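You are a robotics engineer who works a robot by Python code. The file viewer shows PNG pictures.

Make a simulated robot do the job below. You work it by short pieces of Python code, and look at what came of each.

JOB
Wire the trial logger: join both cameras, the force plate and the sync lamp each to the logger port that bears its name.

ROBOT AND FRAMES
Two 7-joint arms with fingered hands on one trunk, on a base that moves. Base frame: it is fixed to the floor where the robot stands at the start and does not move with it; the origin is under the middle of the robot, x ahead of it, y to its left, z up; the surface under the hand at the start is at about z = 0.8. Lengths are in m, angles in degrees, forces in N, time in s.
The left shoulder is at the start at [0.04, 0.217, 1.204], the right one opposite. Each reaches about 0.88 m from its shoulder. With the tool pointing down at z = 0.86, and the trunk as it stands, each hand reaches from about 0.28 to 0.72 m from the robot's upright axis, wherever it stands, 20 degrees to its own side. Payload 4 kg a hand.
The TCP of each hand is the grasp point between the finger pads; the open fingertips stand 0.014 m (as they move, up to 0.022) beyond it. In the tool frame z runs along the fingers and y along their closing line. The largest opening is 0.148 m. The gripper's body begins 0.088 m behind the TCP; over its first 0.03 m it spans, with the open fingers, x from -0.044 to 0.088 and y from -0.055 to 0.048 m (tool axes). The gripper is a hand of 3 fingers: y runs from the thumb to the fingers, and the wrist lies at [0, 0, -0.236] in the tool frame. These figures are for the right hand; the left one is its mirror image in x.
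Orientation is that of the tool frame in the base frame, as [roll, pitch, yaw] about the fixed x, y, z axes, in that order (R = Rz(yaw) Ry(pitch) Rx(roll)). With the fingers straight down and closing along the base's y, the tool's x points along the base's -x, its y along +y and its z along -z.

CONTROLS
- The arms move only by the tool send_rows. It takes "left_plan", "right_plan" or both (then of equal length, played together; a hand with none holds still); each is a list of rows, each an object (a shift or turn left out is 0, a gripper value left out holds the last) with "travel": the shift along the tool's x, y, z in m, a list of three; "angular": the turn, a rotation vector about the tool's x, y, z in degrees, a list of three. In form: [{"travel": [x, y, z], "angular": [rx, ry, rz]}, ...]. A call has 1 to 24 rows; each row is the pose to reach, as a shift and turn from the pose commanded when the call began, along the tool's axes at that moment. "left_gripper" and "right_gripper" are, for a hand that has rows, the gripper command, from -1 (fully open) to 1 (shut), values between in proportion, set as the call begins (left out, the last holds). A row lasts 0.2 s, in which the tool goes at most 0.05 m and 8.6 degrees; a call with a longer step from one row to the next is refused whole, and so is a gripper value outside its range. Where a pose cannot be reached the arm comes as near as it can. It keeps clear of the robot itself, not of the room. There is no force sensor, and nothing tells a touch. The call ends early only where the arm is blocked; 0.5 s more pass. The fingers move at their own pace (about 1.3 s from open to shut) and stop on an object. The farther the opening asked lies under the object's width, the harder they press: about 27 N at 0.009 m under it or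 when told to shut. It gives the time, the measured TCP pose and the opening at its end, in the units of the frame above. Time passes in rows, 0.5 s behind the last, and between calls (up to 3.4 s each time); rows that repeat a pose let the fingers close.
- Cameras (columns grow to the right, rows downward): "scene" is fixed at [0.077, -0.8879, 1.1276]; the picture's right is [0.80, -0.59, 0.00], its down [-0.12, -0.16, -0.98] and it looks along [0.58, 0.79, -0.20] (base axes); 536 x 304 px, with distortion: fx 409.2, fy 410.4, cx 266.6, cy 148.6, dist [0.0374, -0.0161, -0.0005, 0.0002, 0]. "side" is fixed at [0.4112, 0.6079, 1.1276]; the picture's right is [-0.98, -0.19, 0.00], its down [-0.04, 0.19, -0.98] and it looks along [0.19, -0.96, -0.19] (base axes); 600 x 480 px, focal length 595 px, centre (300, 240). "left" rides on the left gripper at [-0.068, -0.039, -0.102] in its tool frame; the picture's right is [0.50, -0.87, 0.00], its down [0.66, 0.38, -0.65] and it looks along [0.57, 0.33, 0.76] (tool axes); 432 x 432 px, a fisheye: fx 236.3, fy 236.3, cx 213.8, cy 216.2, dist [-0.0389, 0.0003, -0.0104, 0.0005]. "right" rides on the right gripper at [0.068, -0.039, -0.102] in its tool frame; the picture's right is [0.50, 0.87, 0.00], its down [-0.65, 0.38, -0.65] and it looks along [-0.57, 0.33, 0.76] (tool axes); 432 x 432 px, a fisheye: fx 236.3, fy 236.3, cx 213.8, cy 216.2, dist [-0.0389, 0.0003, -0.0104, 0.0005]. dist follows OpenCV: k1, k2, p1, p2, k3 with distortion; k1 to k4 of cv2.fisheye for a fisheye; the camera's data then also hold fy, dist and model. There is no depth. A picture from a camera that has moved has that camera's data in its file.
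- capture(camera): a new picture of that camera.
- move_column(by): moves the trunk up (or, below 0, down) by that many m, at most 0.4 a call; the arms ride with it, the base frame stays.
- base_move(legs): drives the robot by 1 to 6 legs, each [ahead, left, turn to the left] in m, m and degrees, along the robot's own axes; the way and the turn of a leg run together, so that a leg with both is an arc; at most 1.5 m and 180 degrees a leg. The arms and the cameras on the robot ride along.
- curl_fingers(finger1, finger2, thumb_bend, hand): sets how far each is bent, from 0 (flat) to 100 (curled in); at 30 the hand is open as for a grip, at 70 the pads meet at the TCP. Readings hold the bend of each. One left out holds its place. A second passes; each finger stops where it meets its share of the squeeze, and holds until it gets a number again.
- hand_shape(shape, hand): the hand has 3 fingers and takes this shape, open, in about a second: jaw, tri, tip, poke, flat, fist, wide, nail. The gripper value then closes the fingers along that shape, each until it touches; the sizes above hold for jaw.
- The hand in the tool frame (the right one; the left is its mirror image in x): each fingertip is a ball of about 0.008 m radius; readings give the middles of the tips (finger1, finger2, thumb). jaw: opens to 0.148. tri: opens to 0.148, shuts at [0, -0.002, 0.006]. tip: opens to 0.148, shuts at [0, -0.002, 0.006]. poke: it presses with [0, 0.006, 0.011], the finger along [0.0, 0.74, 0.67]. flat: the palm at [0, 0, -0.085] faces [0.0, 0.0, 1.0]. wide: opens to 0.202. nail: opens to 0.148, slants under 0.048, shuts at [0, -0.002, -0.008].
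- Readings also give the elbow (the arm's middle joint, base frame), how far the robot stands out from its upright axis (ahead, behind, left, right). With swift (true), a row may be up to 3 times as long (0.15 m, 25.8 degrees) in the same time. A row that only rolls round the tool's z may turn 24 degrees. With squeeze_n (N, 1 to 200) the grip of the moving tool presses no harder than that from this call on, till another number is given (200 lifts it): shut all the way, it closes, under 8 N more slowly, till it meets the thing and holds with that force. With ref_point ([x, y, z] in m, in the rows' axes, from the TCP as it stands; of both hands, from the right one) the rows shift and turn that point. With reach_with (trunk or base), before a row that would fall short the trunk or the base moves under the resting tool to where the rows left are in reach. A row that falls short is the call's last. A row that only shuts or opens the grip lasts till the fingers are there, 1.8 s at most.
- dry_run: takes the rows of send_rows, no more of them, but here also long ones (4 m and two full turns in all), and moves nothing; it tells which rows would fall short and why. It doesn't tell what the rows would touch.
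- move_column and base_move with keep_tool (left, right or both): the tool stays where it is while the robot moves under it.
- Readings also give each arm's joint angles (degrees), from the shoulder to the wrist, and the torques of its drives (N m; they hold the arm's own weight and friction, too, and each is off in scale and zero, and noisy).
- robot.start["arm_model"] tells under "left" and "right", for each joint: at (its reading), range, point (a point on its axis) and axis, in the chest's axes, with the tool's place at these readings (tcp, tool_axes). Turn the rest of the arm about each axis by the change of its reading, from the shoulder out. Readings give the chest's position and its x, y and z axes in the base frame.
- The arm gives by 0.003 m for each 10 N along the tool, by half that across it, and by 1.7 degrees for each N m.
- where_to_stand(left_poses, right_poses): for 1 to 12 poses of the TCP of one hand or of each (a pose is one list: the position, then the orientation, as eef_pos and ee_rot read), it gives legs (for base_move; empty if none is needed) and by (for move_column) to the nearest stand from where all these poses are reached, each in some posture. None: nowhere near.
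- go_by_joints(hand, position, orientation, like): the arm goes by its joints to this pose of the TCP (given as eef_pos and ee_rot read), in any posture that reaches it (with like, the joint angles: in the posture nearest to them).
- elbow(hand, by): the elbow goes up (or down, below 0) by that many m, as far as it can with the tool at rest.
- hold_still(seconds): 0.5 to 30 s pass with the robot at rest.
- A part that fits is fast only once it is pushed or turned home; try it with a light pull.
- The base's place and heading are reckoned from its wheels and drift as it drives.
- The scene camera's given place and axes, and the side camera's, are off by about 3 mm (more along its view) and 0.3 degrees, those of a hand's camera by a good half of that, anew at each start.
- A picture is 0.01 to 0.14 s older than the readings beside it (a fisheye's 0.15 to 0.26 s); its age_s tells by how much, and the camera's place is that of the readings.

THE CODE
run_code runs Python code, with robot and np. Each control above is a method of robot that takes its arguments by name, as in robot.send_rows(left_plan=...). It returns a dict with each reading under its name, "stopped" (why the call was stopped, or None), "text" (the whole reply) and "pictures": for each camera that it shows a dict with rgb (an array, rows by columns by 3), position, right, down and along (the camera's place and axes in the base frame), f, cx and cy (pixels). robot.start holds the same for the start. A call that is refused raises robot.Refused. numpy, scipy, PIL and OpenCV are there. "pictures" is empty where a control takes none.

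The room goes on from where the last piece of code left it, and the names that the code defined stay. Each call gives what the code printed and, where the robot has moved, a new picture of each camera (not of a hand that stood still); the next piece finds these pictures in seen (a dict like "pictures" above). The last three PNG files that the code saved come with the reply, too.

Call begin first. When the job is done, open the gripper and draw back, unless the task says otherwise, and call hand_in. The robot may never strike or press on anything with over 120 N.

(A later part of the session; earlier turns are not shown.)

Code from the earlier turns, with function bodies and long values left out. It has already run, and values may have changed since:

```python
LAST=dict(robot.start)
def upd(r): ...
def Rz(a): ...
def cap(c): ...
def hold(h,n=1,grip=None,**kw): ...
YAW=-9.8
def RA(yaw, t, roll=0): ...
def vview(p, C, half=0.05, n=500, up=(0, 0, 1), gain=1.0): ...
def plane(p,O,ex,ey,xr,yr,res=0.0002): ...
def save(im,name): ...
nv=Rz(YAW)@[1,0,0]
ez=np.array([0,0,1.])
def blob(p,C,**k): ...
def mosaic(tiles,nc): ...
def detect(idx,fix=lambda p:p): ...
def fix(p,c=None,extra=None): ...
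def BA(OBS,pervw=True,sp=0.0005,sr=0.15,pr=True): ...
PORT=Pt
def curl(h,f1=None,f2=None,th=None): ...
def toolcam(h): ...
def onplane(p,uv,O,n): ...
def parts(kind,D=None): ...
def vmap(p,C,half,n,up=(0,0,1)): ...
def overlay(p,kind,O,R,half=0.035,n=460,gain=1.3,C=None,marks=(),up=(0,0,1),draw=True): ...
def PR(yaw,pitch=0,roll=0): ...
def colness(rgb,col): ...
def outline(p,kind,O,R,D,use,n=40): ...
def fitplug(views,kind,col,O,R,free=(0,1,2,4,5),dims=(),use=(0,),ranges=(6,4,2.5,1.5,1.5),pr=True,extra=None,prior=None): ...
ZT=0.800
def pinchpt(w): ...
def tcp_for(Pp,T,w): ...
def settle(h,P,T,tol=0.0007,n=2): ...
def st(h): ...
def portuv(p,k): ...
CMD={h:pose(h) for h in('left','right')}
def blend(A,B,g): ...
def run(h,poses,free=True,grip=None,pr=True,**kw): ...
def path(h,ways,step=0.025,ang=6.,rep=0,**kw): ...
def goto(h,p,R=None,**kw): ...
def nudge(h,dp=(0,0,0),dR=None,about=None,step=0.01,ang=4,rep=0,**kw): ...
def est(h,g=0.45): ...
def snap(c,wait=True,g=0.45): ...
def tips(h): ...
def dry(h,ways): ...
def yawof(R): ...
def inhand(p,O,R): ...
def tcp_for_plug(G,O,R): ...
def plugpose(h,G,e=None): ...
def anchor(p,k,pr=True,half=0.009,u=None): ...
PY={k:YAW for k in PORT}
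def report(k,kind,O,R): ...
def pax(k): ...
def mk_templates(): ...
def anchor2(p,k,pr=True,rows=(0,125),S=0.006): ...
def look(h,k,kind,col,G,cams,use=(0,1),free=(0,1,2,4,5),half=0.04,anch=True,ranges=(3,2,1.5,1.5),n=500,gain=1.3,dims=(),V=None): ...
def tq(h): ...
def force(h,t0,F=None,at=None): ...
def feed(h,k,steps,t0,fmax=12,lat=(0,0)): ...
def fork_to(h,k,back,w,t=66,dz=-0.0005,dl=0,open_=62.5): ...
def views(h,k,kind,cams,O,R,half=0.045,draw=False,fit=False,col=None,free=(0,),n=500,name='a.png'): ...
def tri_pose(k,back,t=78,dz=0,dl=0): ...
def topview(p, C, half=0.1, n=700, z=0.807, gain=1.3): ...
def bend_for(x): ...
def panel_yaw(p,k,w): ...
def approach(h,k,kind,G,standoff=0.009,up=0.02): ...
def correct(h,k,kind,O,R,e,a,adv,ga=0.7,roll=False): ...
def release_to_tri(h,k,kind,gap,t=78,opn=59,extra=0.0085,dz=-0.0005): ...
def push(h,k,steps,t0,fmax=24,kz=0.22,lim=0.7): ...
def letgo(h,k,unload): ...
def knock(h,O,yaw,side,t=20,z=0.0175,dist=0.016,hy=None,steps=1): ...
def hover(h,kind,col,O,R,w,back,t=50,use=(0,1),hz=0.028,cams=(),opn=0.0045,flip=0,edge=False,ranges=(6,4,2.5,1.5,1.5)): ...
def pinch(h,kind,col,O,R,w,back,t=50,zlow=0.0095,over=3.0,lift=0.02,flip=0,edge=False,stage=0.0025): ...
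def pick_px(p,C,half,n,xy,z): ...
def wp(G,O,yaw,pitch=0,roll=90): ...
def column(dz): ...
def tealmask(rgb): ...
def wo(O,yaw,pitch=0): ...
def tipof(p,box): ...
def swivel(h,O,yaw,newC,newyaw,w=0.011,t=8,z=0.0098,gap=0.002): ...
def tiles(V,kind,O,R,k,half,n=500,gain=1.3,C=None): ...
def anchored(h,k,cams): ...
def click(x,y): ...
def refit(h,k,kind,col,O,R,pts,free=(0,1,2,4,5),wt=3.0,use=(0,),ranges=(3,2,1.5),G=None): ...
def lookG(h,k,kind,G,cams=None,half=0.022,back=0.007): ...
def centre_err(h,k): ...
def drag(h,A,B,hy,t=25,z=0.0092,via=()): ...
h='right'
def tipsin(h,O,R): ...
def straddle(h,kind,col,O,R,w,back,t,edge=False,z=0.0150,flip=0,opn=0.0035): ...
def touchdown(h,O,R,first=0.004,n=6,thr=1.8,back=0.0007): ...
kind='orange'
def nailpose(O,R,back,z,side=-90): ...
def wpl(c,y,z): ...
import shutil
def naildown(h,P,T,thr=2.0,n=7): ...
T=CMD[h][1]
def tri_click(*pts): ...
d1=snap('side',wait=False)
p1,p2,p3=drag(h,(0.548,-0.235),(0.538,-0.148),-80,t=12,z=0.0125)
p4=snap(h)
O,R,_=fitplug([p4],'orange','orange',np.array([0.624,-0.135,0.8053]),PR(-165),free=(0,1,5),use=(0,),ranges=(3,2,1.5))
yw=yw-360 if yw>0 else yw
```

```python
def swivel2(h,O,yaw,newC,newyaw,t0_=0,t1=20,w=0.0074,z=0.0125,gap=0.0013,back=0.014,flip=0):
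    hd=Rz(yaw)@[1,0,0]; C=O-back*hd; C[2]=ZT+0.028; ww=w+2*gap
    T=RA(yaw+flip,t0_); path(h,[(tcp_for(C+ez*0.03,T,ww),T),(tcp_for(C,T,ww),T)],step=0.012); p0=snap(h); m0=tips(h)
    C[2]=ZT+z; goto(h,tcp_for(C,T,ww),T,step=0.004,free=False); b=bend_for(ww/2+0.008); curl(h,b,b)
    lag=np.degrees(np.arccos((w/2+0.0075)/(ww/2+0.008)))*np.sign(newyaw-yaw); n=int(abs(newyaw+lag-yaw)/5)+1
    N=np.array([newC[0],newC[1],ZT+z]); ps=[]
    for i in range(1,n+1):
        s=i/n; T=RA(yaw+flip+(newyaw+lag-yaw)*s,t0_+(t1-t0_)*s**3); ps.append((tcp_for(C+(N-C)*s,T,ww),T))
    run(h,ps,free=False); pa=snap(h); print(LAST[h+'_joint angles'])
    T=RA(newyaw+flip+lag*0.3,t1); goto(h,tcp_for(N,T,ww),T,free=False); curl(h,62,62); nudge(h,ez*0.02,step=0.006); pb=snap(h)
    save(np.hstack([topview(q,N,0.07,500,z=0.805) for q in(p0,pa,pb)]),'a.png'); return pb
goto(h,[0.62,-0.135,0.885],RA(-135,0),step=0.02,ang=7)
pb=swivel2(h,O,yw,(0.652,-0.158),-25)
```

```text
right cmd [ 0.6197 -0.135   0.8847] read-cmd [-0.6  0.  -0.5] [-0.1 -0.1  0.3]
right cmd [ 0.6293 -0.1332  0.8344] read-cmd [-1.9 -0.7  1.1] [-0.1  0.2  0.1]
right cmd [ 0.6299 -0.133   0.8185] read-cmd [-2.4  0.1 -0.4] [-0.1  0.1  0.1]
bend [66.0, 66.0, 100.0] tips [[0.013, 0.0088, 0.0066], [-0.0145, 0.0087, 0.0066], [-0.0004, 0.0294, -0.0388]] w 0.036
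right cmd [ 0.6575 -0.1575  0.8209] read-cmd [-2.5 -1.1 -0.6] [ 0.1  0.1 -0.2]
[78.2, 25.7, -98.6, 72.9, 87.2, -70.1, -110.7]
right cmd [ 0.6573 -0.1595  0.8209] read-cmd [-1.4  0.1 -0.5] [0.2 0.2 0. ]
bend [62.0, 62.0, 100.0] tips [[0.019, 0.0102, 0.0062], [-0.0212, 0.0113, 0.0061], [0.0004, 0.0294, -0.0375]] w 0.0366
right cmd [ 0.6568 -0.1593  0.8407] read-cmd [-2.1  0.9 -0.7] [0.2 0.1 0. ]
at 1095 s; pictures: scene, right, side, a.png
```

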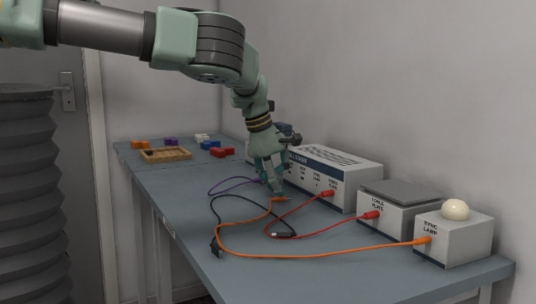

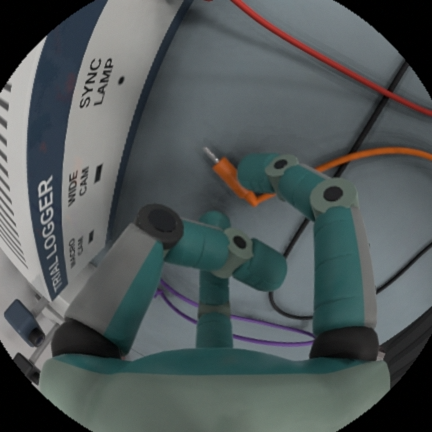

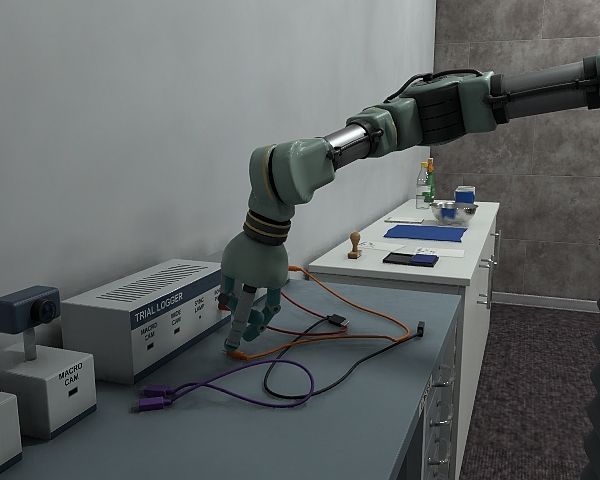

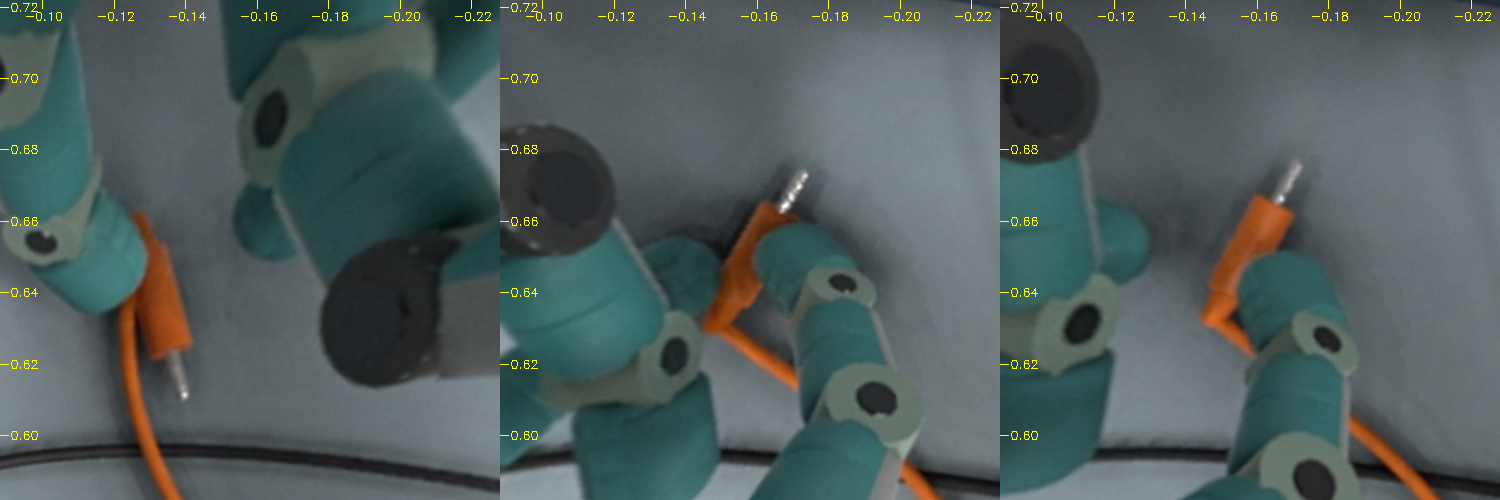

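```python
def pinch3(h,kind,col,O,R,w,back,t=52,pre=67.5,fin=69,sq=8,zc=0.0053,thr=2.5):
    hold(h,1,squeeze_n=10)
    O,R=hover(h,kind,col,O,R,w,back,t=t,cams=(),hz=0.026,use=(0,),opn=0.004)
    O,R=straddle(h,kind,col,O,R,w,back,t,z=0.016)
    nudge(h,-ez*0.003,free=False,step=0.002,pr=False)
    curl(h,pre,pre); nudge(h,-ez*0.002,free=False,pr=False); t0=tq(h); print(tipsin(h,O,R))
    for i in range(7):
        nudge(h,-ez*0.001,free=False,pr=False); f=force(h,t0)
        print(np.round(f,1),tipsin(h,O,R),LAST[h+'_bend'],round(CMD[h][0][2],4))
        if f[2]>thr or tips(h)[:2,2].mean()<ZT+0.0072: break
    pa=snap(h)
    hold(h,1,squeeze_n=sq); curl(h,fin,fin); pb=snap(h); print(LAST[h+'_bend'],tipsin(h,O,R))
    nudge(h,ez*0.010,step=0.003,free=False); PP=[]
    for i in range(2):
        upd(robot.hold_still(seconds=0.5)); PP.append(snap(h)); print(LAST[h+'_bend'],LAST[h+'_fingertips'][:2])
    sd=snap('side',wait=False); zt=tips(h)[:2,2].mean()
    O2,R2,_=fitplug([PP[-1]],kind,col,np.r_[O[:2],zt-(0.0083-zc)],R,free=(0,1,5),use=(0,),ranges=(3,2.5,1.5,1.5)); print(tipsin(h,O2,R2))
    save(mosaic([overlay(q,kind,O,R,0.04,500,gain=1.3) for q in (pa,pb)]+[overlay(q,kind,O2,R2,0.04,500,marks=tips(h),gain=1.3) for q in (PP[-1],sd)],2),'a.png')
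    return inhand(PP[-1],O2,R2)
O,R,_=fitplug([pb],'orange','orange',np.array([0.664,-0.165,0.8053]),PR(-29),free=(0,1,5),use=(0,),ranges=(3,2,1.5))
goto(h,CMD[h][0]+[-0.01,0.005,0.01],RA(yawof(R),45),step=0.01)
G=pinch3(h,'orange','orange',O,R,0.0106,0.017)
```

```text
O [ 0.6652 -0.1653  0.8053] ypr [-28.8   0.    0. ] {} n [64] med 0.21 sd [0.15 0.18 0.57]
right cmd [ 0.6467 -0.1542  0.8507] read-cmd [-0.3  0.4 -0. ] [-0.   0.  -0.1]
right cmd [ 0.6504 -0.1576  0.8512] read-cmd [-1.3 -1.6  0. ] [ 0.   0.2 -0.2]
bend [63.0, 63.0, 100.0] tips [[0.019, 0.0109, 0.0053], [-0.0178, 0.0104, 0.0056], [0.0004, 0.0294, -0.0375]] w 0.0365
right cmd [ 0.6504 -0.1574  0.8363] read-cmd [-1.7 -0.5  0.4] [-0.1  0.  -0.1]
[78.0, 16.9, -113.3, 85.8, 59.1, -99.6, -30.3]
O [ 0.6648 -0.1661  0.8053] ypr [-29.   0.   0.] {} n [54] med 0.08 sd [0.14 0.14 0.5 ]
O [ 0.6632 -0.1668  0.8053] ypr [-29.5   0.    0. ] {} n [71] med 0.14 sd [0.16 0.12 0.51]
centre err [-1.2 -0.4  0. ] yaw err -0.6 [[-18.2, -18.2, 9.1], [-18.0, 18.7, 9.3]]
bend [64.0, 64.0, 100.0] tips [[0.0174, 0.0102, 0.0066], [-0.0159, 0.0095, 0.0055], [0.0004, 0.0294, -0.0375]] w 0.0362
bend [67.0, 67.0, 100.0] tips [[0.0117, 0.0068, 0.0063], [-0.0119, 0.0068, 0.0057], [-0.0002, 0.0276, -0.0379]] w 0.036
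[[-16.4, -12.3, 7.2], [-16.9, 11.3, 7.6]]
[ 2.1  0.2 -1.4] [[-16.3, -12.5, 6.6], [-15.5, 10.4, 6.1]] [67.0, 67.0, 100.0] 0.8202
[ 1.3 -0.7 -1.2] [[-16.0, -12.3, 5.4], [-16.0, 12.1, 4.6]] [67.0, 67.0, 100.0] 0.8192
[ 1.5 -1.  -0.5] [[-17.7, -11.3, 3.7], [-16.3, 12.1, 3.1]] [67.0, 67.0, 100.0] 0.8182
[ 0.  -0.4  1.8] [[-16.7, -11.6, 2.4], [-16.4, 11.9, 2.3]] [67.0, 67.0, 100.0] 0.8172
[ 1.9 -1.   1.5] [[-16.4, -12.0, 3.6], [-16.1, 11.0, 3.7]] [67.0, 67.0, 100.0] 0.8162
[ 2.1 -0.6  1.9] [[-15.3, -11.7, 3.3], [-16.4, 11.6, 3.1]] [67.0, 68.0, 100.0] 0.8152
[ 2.8 -1.1  4.6] [[-16.0, -12.4, 1.3], [-15.8, 11.6, 1.1]] [67.0, 67.0, 100.0] 0.8142
bend [67.0, 67.0, 100.0] tips [[0.0104, 0.005, 0.0072], [-0.0113, 0.0042, 0.0067], [-0.0006, 0.0263, -0.0435]] w 0.0405
[67.0, 67.0, 100.0] [[-14.3, -10.7, 1.8], [-14.2, 11.0, 2.7]]
right cmd [ 0.6489 -0.1584  0.8242] read-cmd [-1.2 -1.5 -1.3] [-0.1  0.2 -0.2]
[66.0, 66.0, 100.0] [[0.0109, 0.0072, 0.0085], [-0.0106, 0.008, 0.0083]]
[66.0, 66.0, 100.0] [[0.0109, 0.0072, 0.0085], [-0.0106, 0.008, 0.0083]]
O [ 0.662  -0.1698  0.8095] ypr [-32.1   0.    0. ] {} n [40] med 0.14 sd [0.18 0.16 0.95]
[[-14.5, -9.0, 3.3], [-16.1, 12.5, 2.7]]
at 1119 s; pictures: scene, right, side, b.png, a.png
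```

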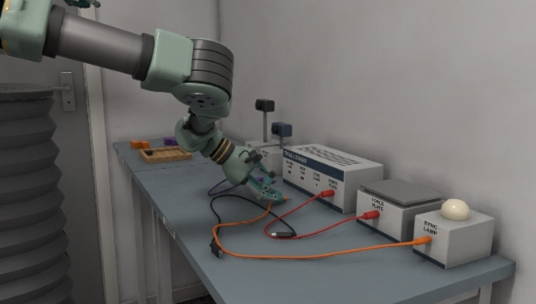

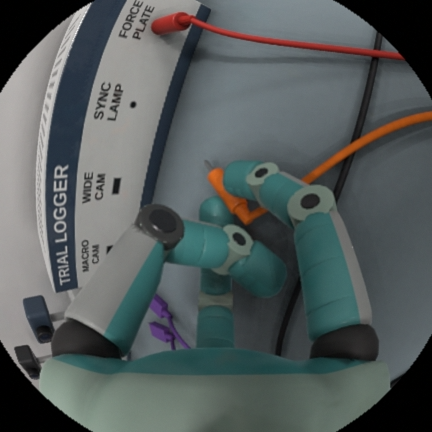

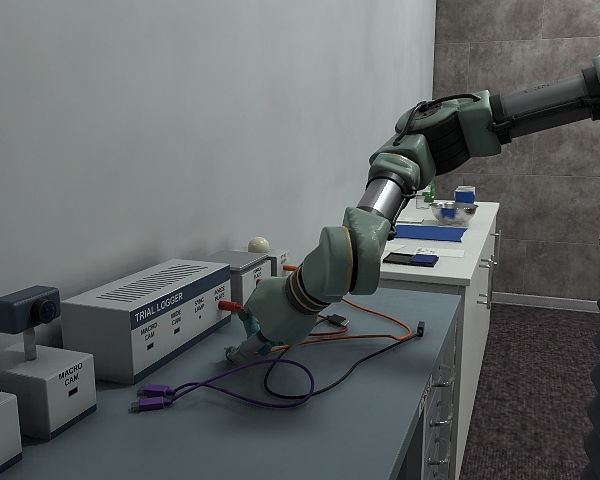

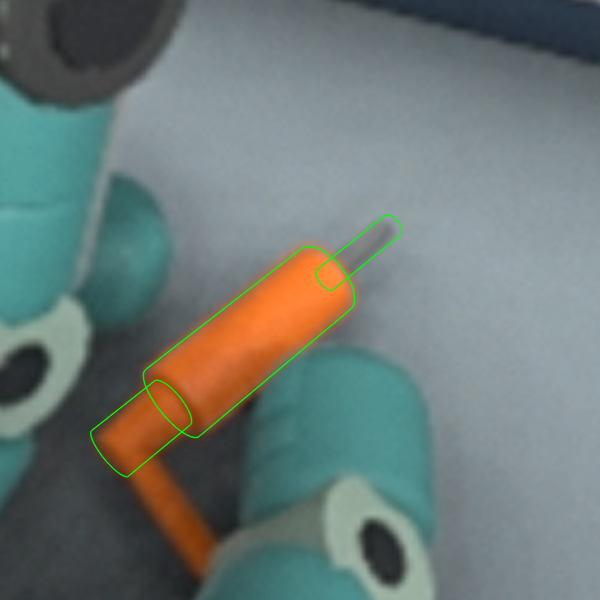

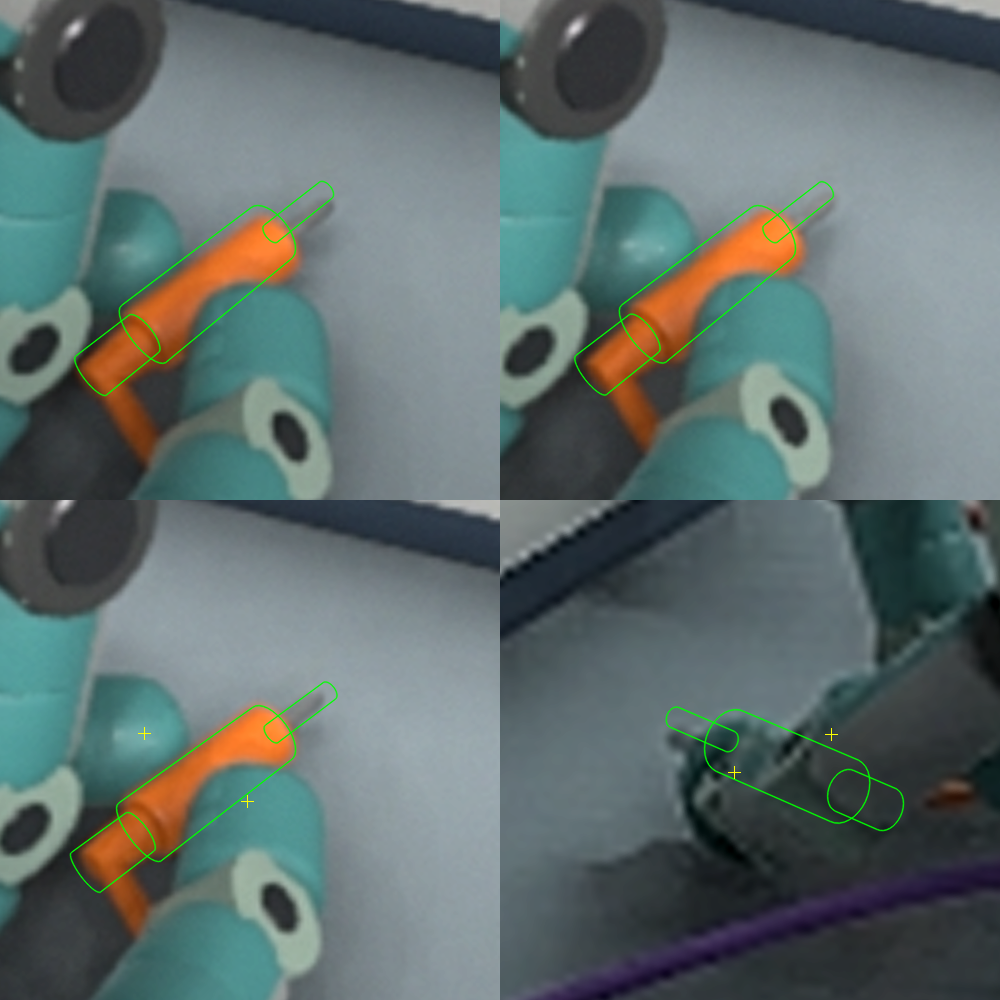

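```python
k='Ls'; F=PR(PY[k])
P,T=tcp_for_plug(G,PORT[k]-(0.014+0.009)*nv+ez*0.002,F)
path(h,[(CMD[h][0]+ez*0.015,CMD[h][1]),(P-0.014*nv,T),(P,T)],step=0.006,ang=4); print(LAST[h+'_bend'],LAST[h+'_fingertips'][:2],LAST['time'])
O,R,e,a=lookG(h,k,kind,G,half=0.028,back=0.016); print(LAST[h+'_bend'],LAST[h+'_fingertips'][:2])
```

```text
right cmd [ 0.6826 -0.2003  0.8562] read-cmd [-1.9 -1.9 -0.8] [ 0.1 -0.1  0.1]
[66.0, 66.0, 100.0] [[0.0109, 0.0072, 0.0085], [-0.0106, 0.008, 0.0083]] 1122.4
right anchor shift mm [-0.8 -0.4 -1.1] ncc 0.97
tip (ahead,left,up) mm [-10.23  -1.28   0.68] yaw,pitch(down+),roll [ 0.1 -0.   0. ]
[66.0, 66.0, 100.0] [[0.0109, 0.0072, 0.0085], [-0.0106, 0.008, 0.0083]]
at 1123 s; pictures: scene, right, side, a.png
```

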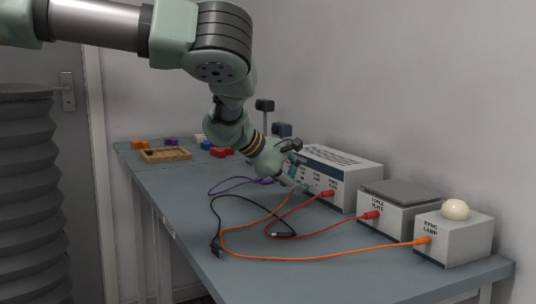

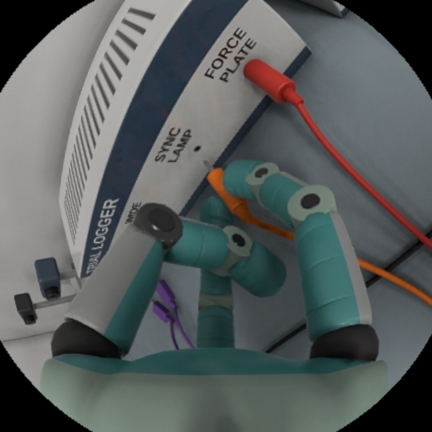

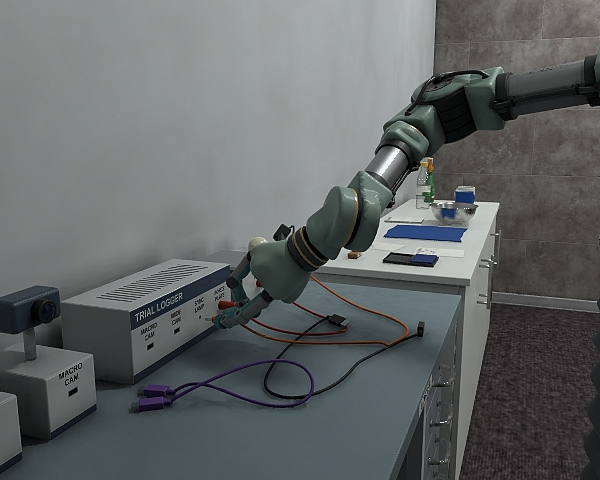

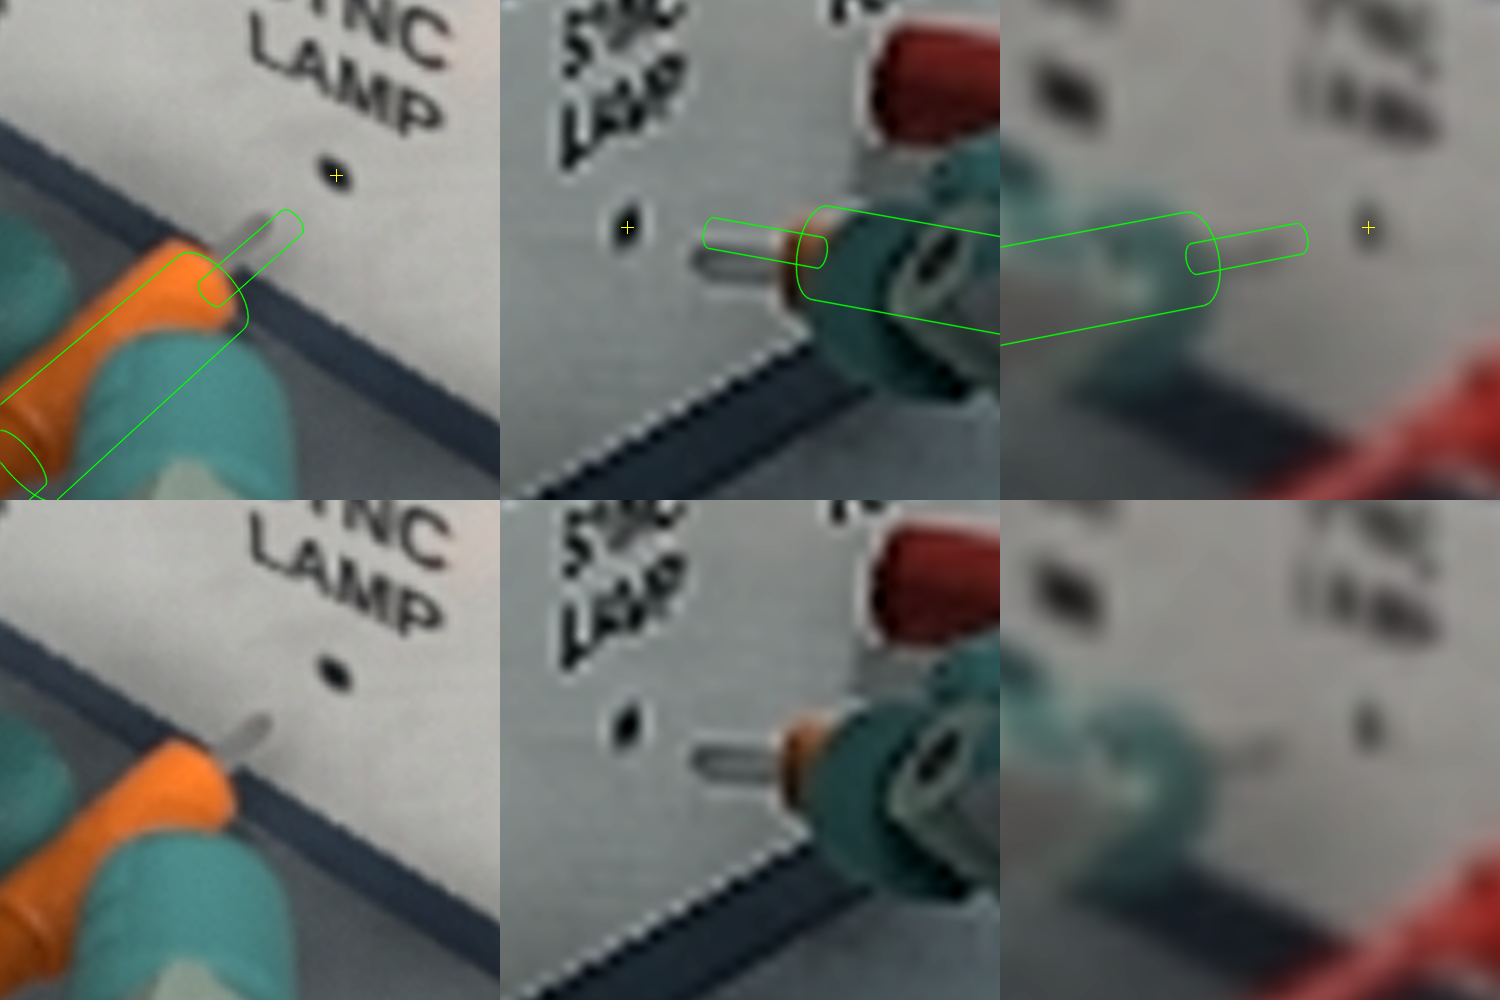

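```python
G,O,R,e,a=refit(h,k,kind,'orange',O,R,[((270,217),(14,0,0)),((693,262),(14,0,0)),((1284,247),(14,0,0)),((803,268),(0,0,0))])
print(G[0]*1000); shutil.copy('a.png','b.png')
correct(h,k,kind,O,R,e,a,-e[0]-0.003,ga=0.8)
O,R,e,a=lookG(h,k,kind,G,half=0.02,back=0.010); print(LAST[h+'_bend'],LAST[h+'_fingertips'][:2])
```

```text
O [ 0.6996 -0.203   0.8399] ypr [-6.4  5.2  0.1] {} n [38, 8, 0] med 0.15 sd [0.25 0.21 0.26 0.88 0.9 ]
pt res [-0.   0.2 -0.5 -0.2  0.1  0.  -0.3 -0.1]
tip (ahead,left,up) mm [-9.38  2.56 -1.48] yaw,pitch(down+),roll [3.4 5.2 0.1]
[-0.3908  0.6135 23.5903]
right cmd [ 0.6876 -0.2022  0.8553] read-cmd [-1.1  0.3  0.2] [0.2 0.2 0.1]
right anchor shift mm [-0.3  1.2  0.2] ncc 0.97
tip (ahead,left,up) mm [-3.01  2.08  1.4 ] yaw,pitch(down+),roll [0.7 1.1 0.1]
[66.0, 66.0, 100.0] [[0.0109, 0.0072, 0.0085], [-0.0106, 0.008, 0.0083]]
at 1124 s; pictures: scene, right, side, b.png, a.png
```

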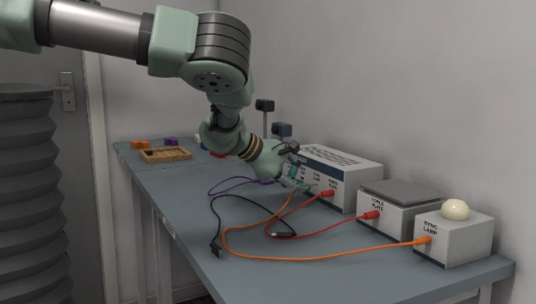

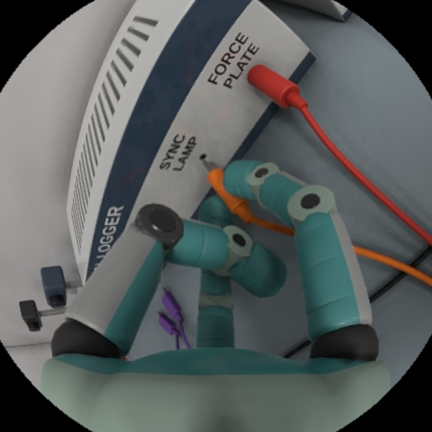

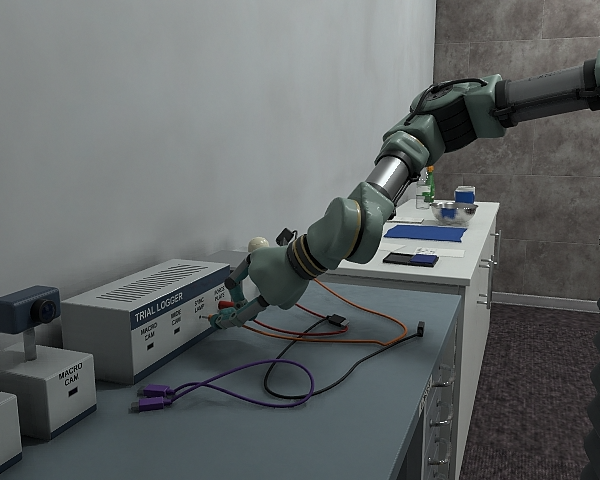

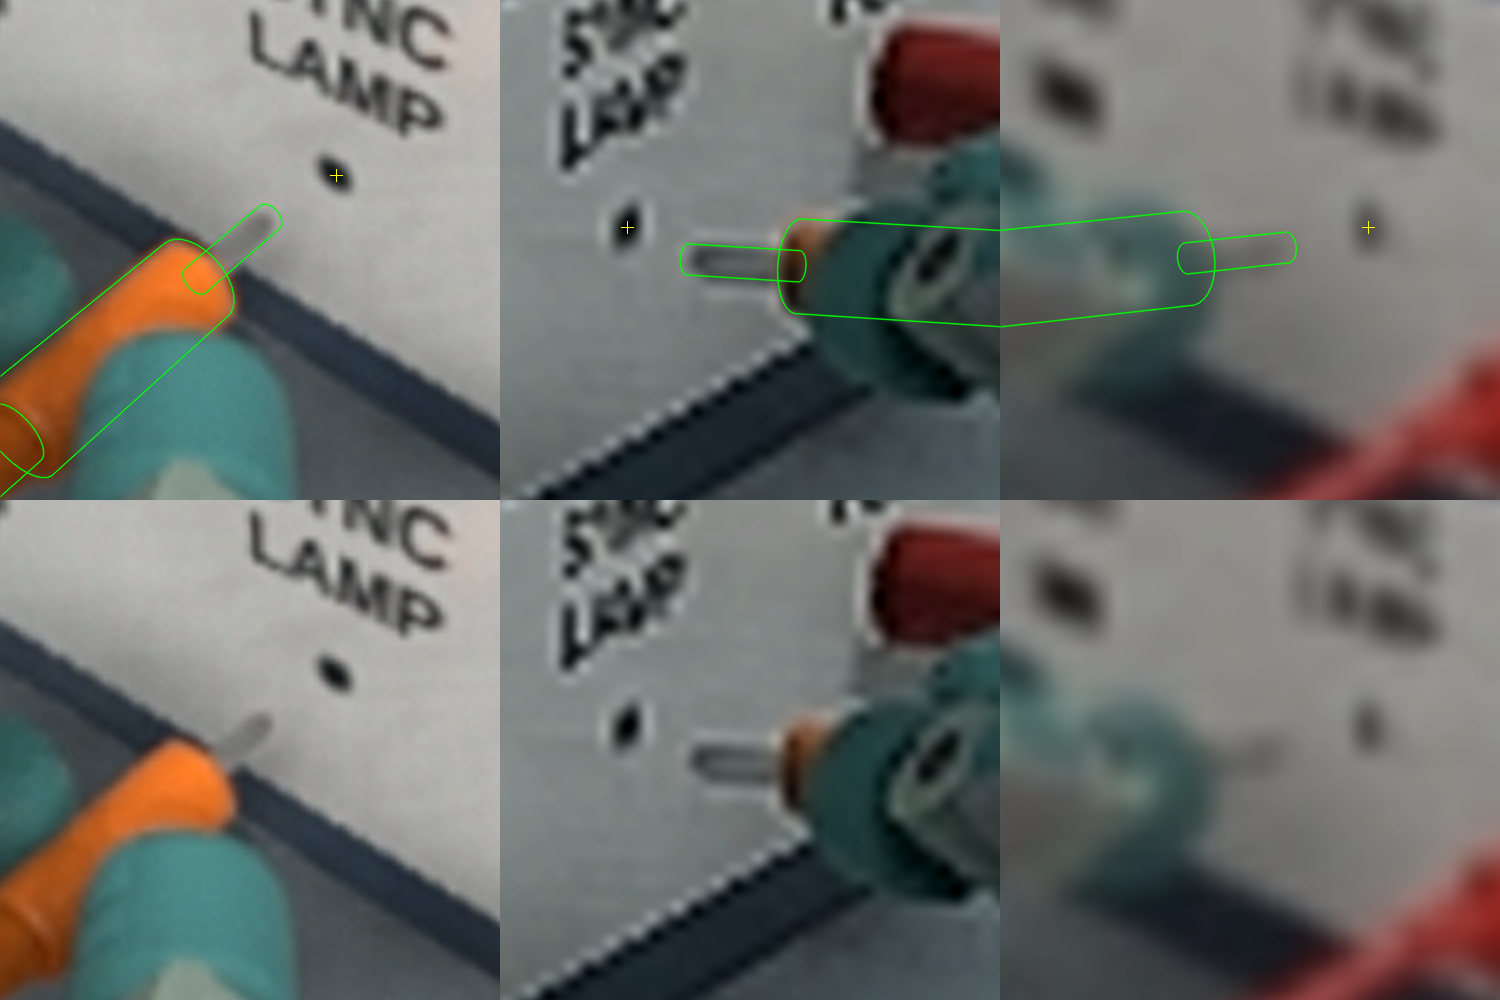

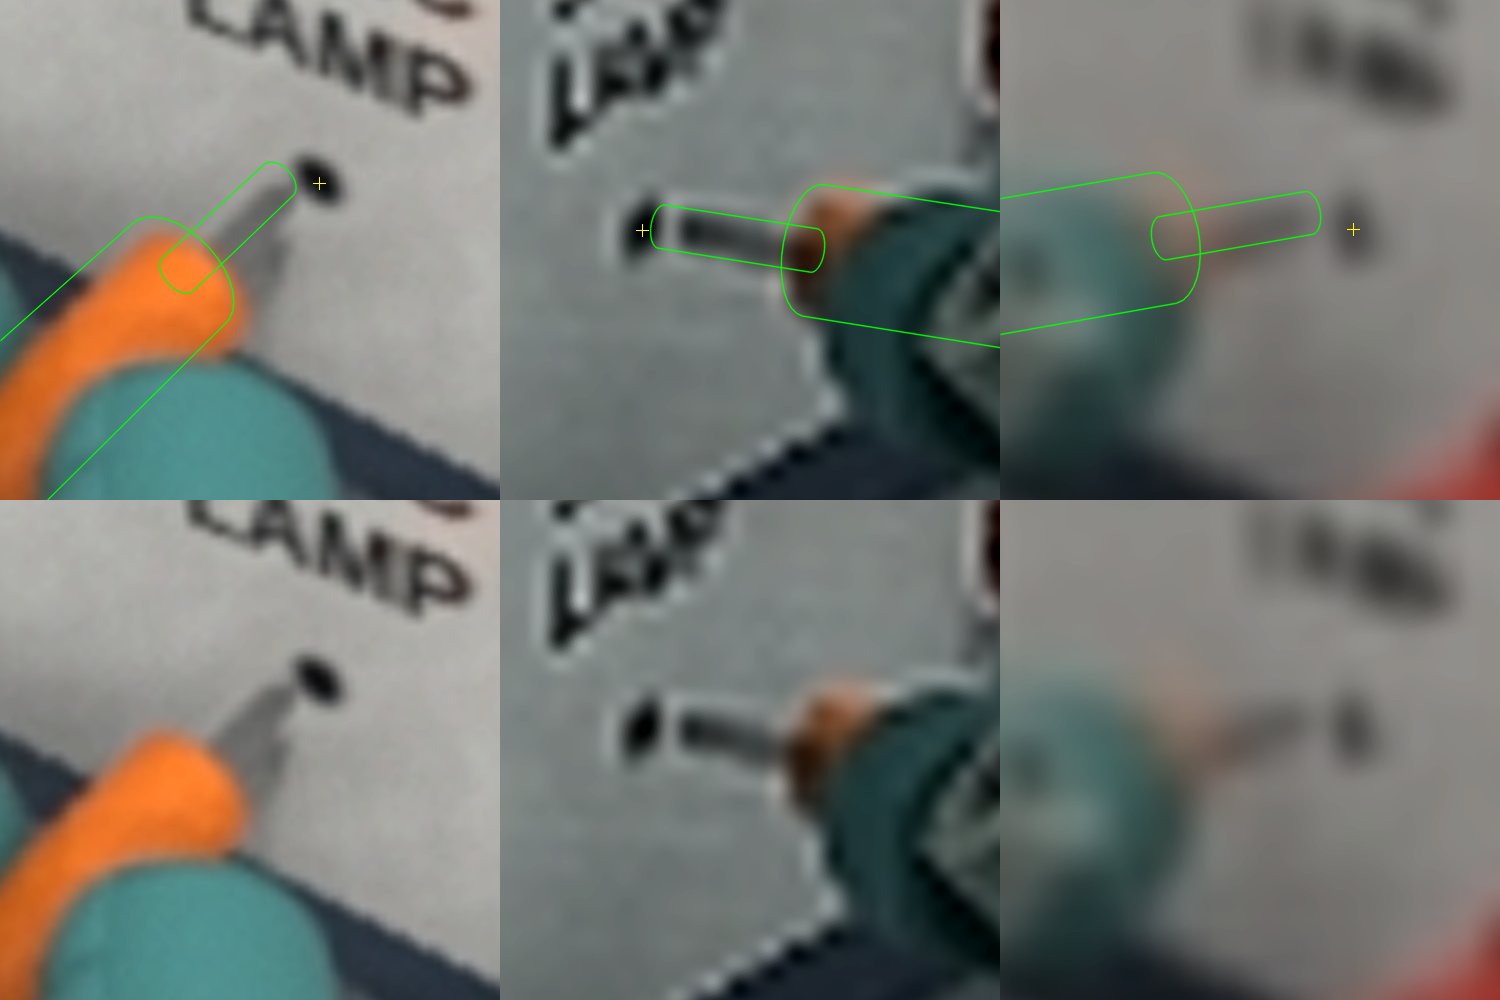

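```python
G,O,R,e,a=refit(h,k,kind,'orange',O,R,[((292,187),(14,0,0)),((678,228),(14,0,0)),((1312,215),(14,0,0)),((812,255),(0,0,0))])
correct(h,k,kind,O,R,e,a,-e[0]-0.0015,ga=0.5); t0=tq(h)
O,R,e,a=lookG(h,k,kind,G,half=0.016,back=0.007)
```

```text
O [ 0.7057 -0.205   0.8409] ypr [-10.1  -1.6  -0.2] {} n [40, 8, 0] med 0.20 sd [0.26 0.2  0.28 0.92 0.65]
pt res [ 0.1  0.  -0.5 -0.1  0.2  0.2  0.4  0.1]
tip (ahead,left,up) mm [-2.93  0.73  1.11] yaw,pitch(down+),roll [-0.3 -1.6 -0.2]
right cmd [ 0.689  -0.2033  0.8547] read-cmd [-0.8  0.4  0. ] [-0.1  0.  -0.1]
right anchor shift mm [-0.4  0.5 -0.3] ncc 0.97
tip (ahead,left,up) mm [-1.32 -0.7  -0.49] yaw,pitch(down+),roll [-0.2 -0.8 -0.3]
at 1125 s; pictures: scene, side, a.png
```

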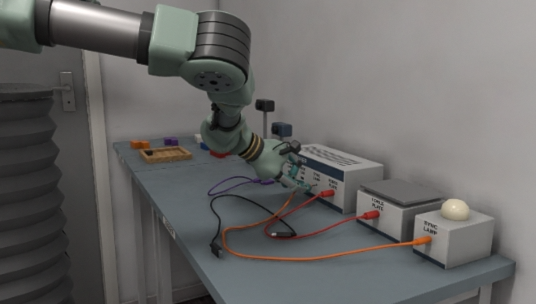

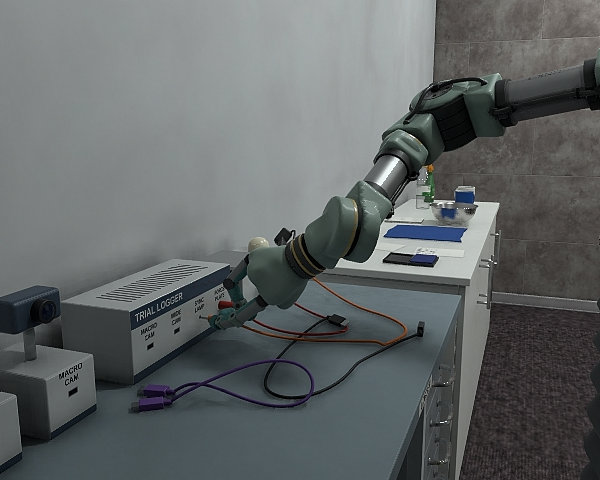

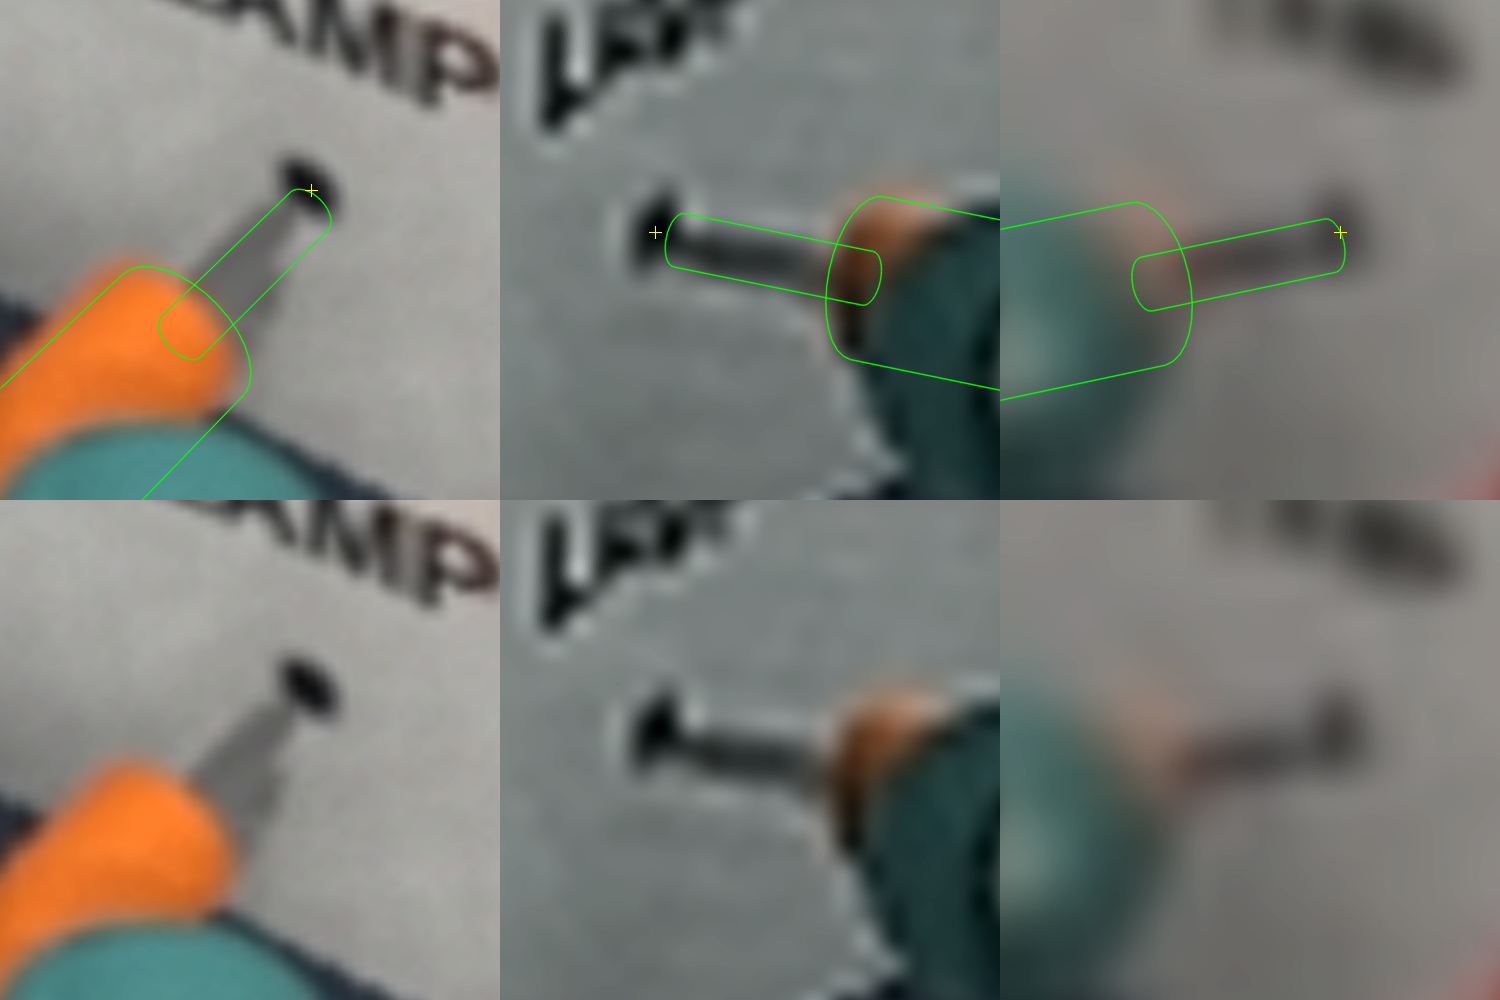

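```python
feed(h,k,[1.2],t0,fmax=6,lat=(0,0.6)); feed(h,k,[1.6,1.6],t0,fmax=6,lat=(0,0.1))
O,R,e,a=lookG(h,k,kind,G,half=0.02,back=0.010); print(LAST[h+'_bend'],LAST[h+'_fingertips'][:2])
```

```text
fed 1.2 F [ 3.5  1.4 -2.7] read-cmd [-0.9 -1.5 -1.3] [66.0, 66.0, 100.0]
fed 1.6 F [ 2.8  0.9 -1.9] read-cmd [-1.3 -2.4 -0.4] [66.0, 66.0, 100.0]
fed 3.2 F [-0.1  0.5 -0.7] read-cmd [ 0.2 -0.1 -0.8] [66.0, 66.0, 100.0]
right anchor shift mm [-0.1  1.1  0.5] ncc 0.97
tip (ahead,left,up) mm [ 3.68 -0.14  0.99] yaw,pitch(down+),roll [-0.2 -0.8 -0.3]
[66.0, 66.0, 100.0] [[0.0109, 0.0072, 0.0085], [-0.0106, 0.008, 0.0083]]
at 1128 s; pictures: scene, right, side, a.png
```

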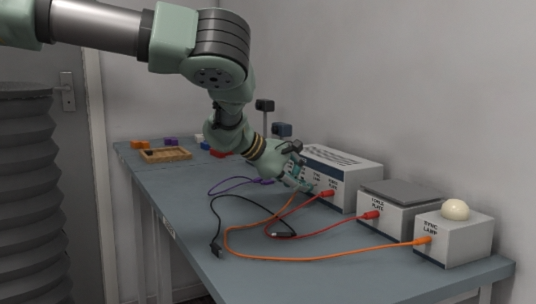

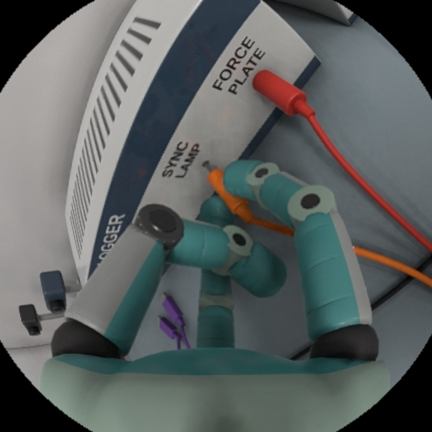

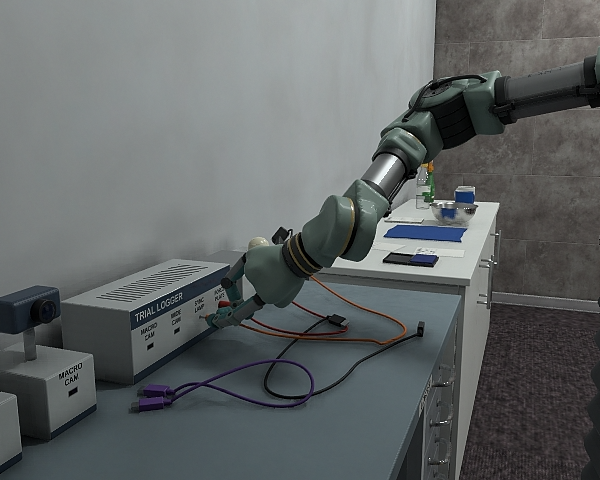

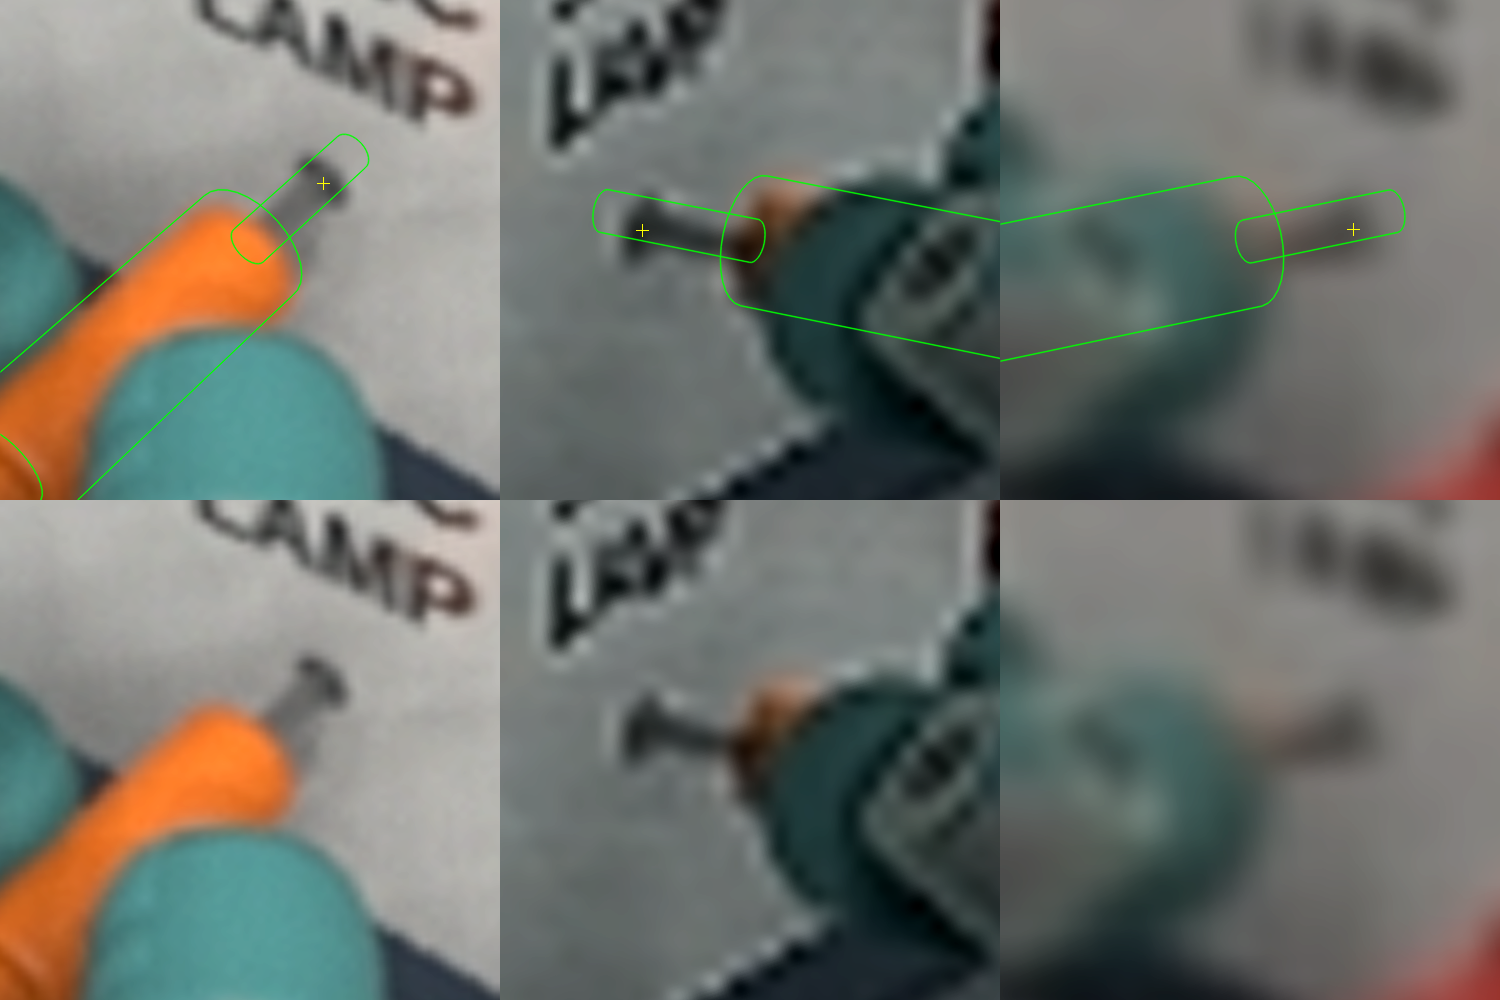

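```python
feed(h,k,[1.3],t0,fmax=6,lat=(0,0.2))
hold(h,1,squeeze_n=12); curl(h,63.5,63.5)
V=anchored(h,k,[h,'side','scene']); O=PORT[k]-0.011*nv-ez*0.0015; R=PR(YAW,-6)
def ex(O2,R2,D2): return (F.T@(O2+R2[:,0]*0.012-PORT[k]))[1:]*1000*3
O,R,_=fitplug(V,kind,'orange',O,R,use=(0,),ranges=(4,3,2,1.5),extra=ex); e,a=report(k,kind,O,R)
tiles(V,kind,O,R,k,0.03,C=PORT[k]-0.02*nv); print(tipsin(h,PORT[k],F))
```

```text
fed 1.3 F [ 0.2  0.3 -1.3] read-cmd [-1.6 -0.9 -0.6] [66.0, 66.0, 100.0]
bend [63.0, 63.0, 100.0] tips [[0.0173, 0.0114, 0.0076], [-0.0177, 0.01, 0.006], [0.0001, 0.0282, -0.0382]] w 0.0364
right anchor shift mm [-0.7  0.5 -0.5] ncc 0.97
O [ 0.707  -0.2083  0.84  ] ypr [ 1.2  7.  -0.3] {} n [65, 0, 0] med 0.23 sd [0.81 0.3  0.63 2.01 1.23]
tip (ahead,left,up) mm [-1.41  0.46 -1.86] yaw,pitch(down+),roll [11.   7.  -0.3]
[[-29.0, -18.2, 3.2], [-29.2, 16.9, 3.4]]
at 1131 s; pictures: scene, right, side, a.png
```

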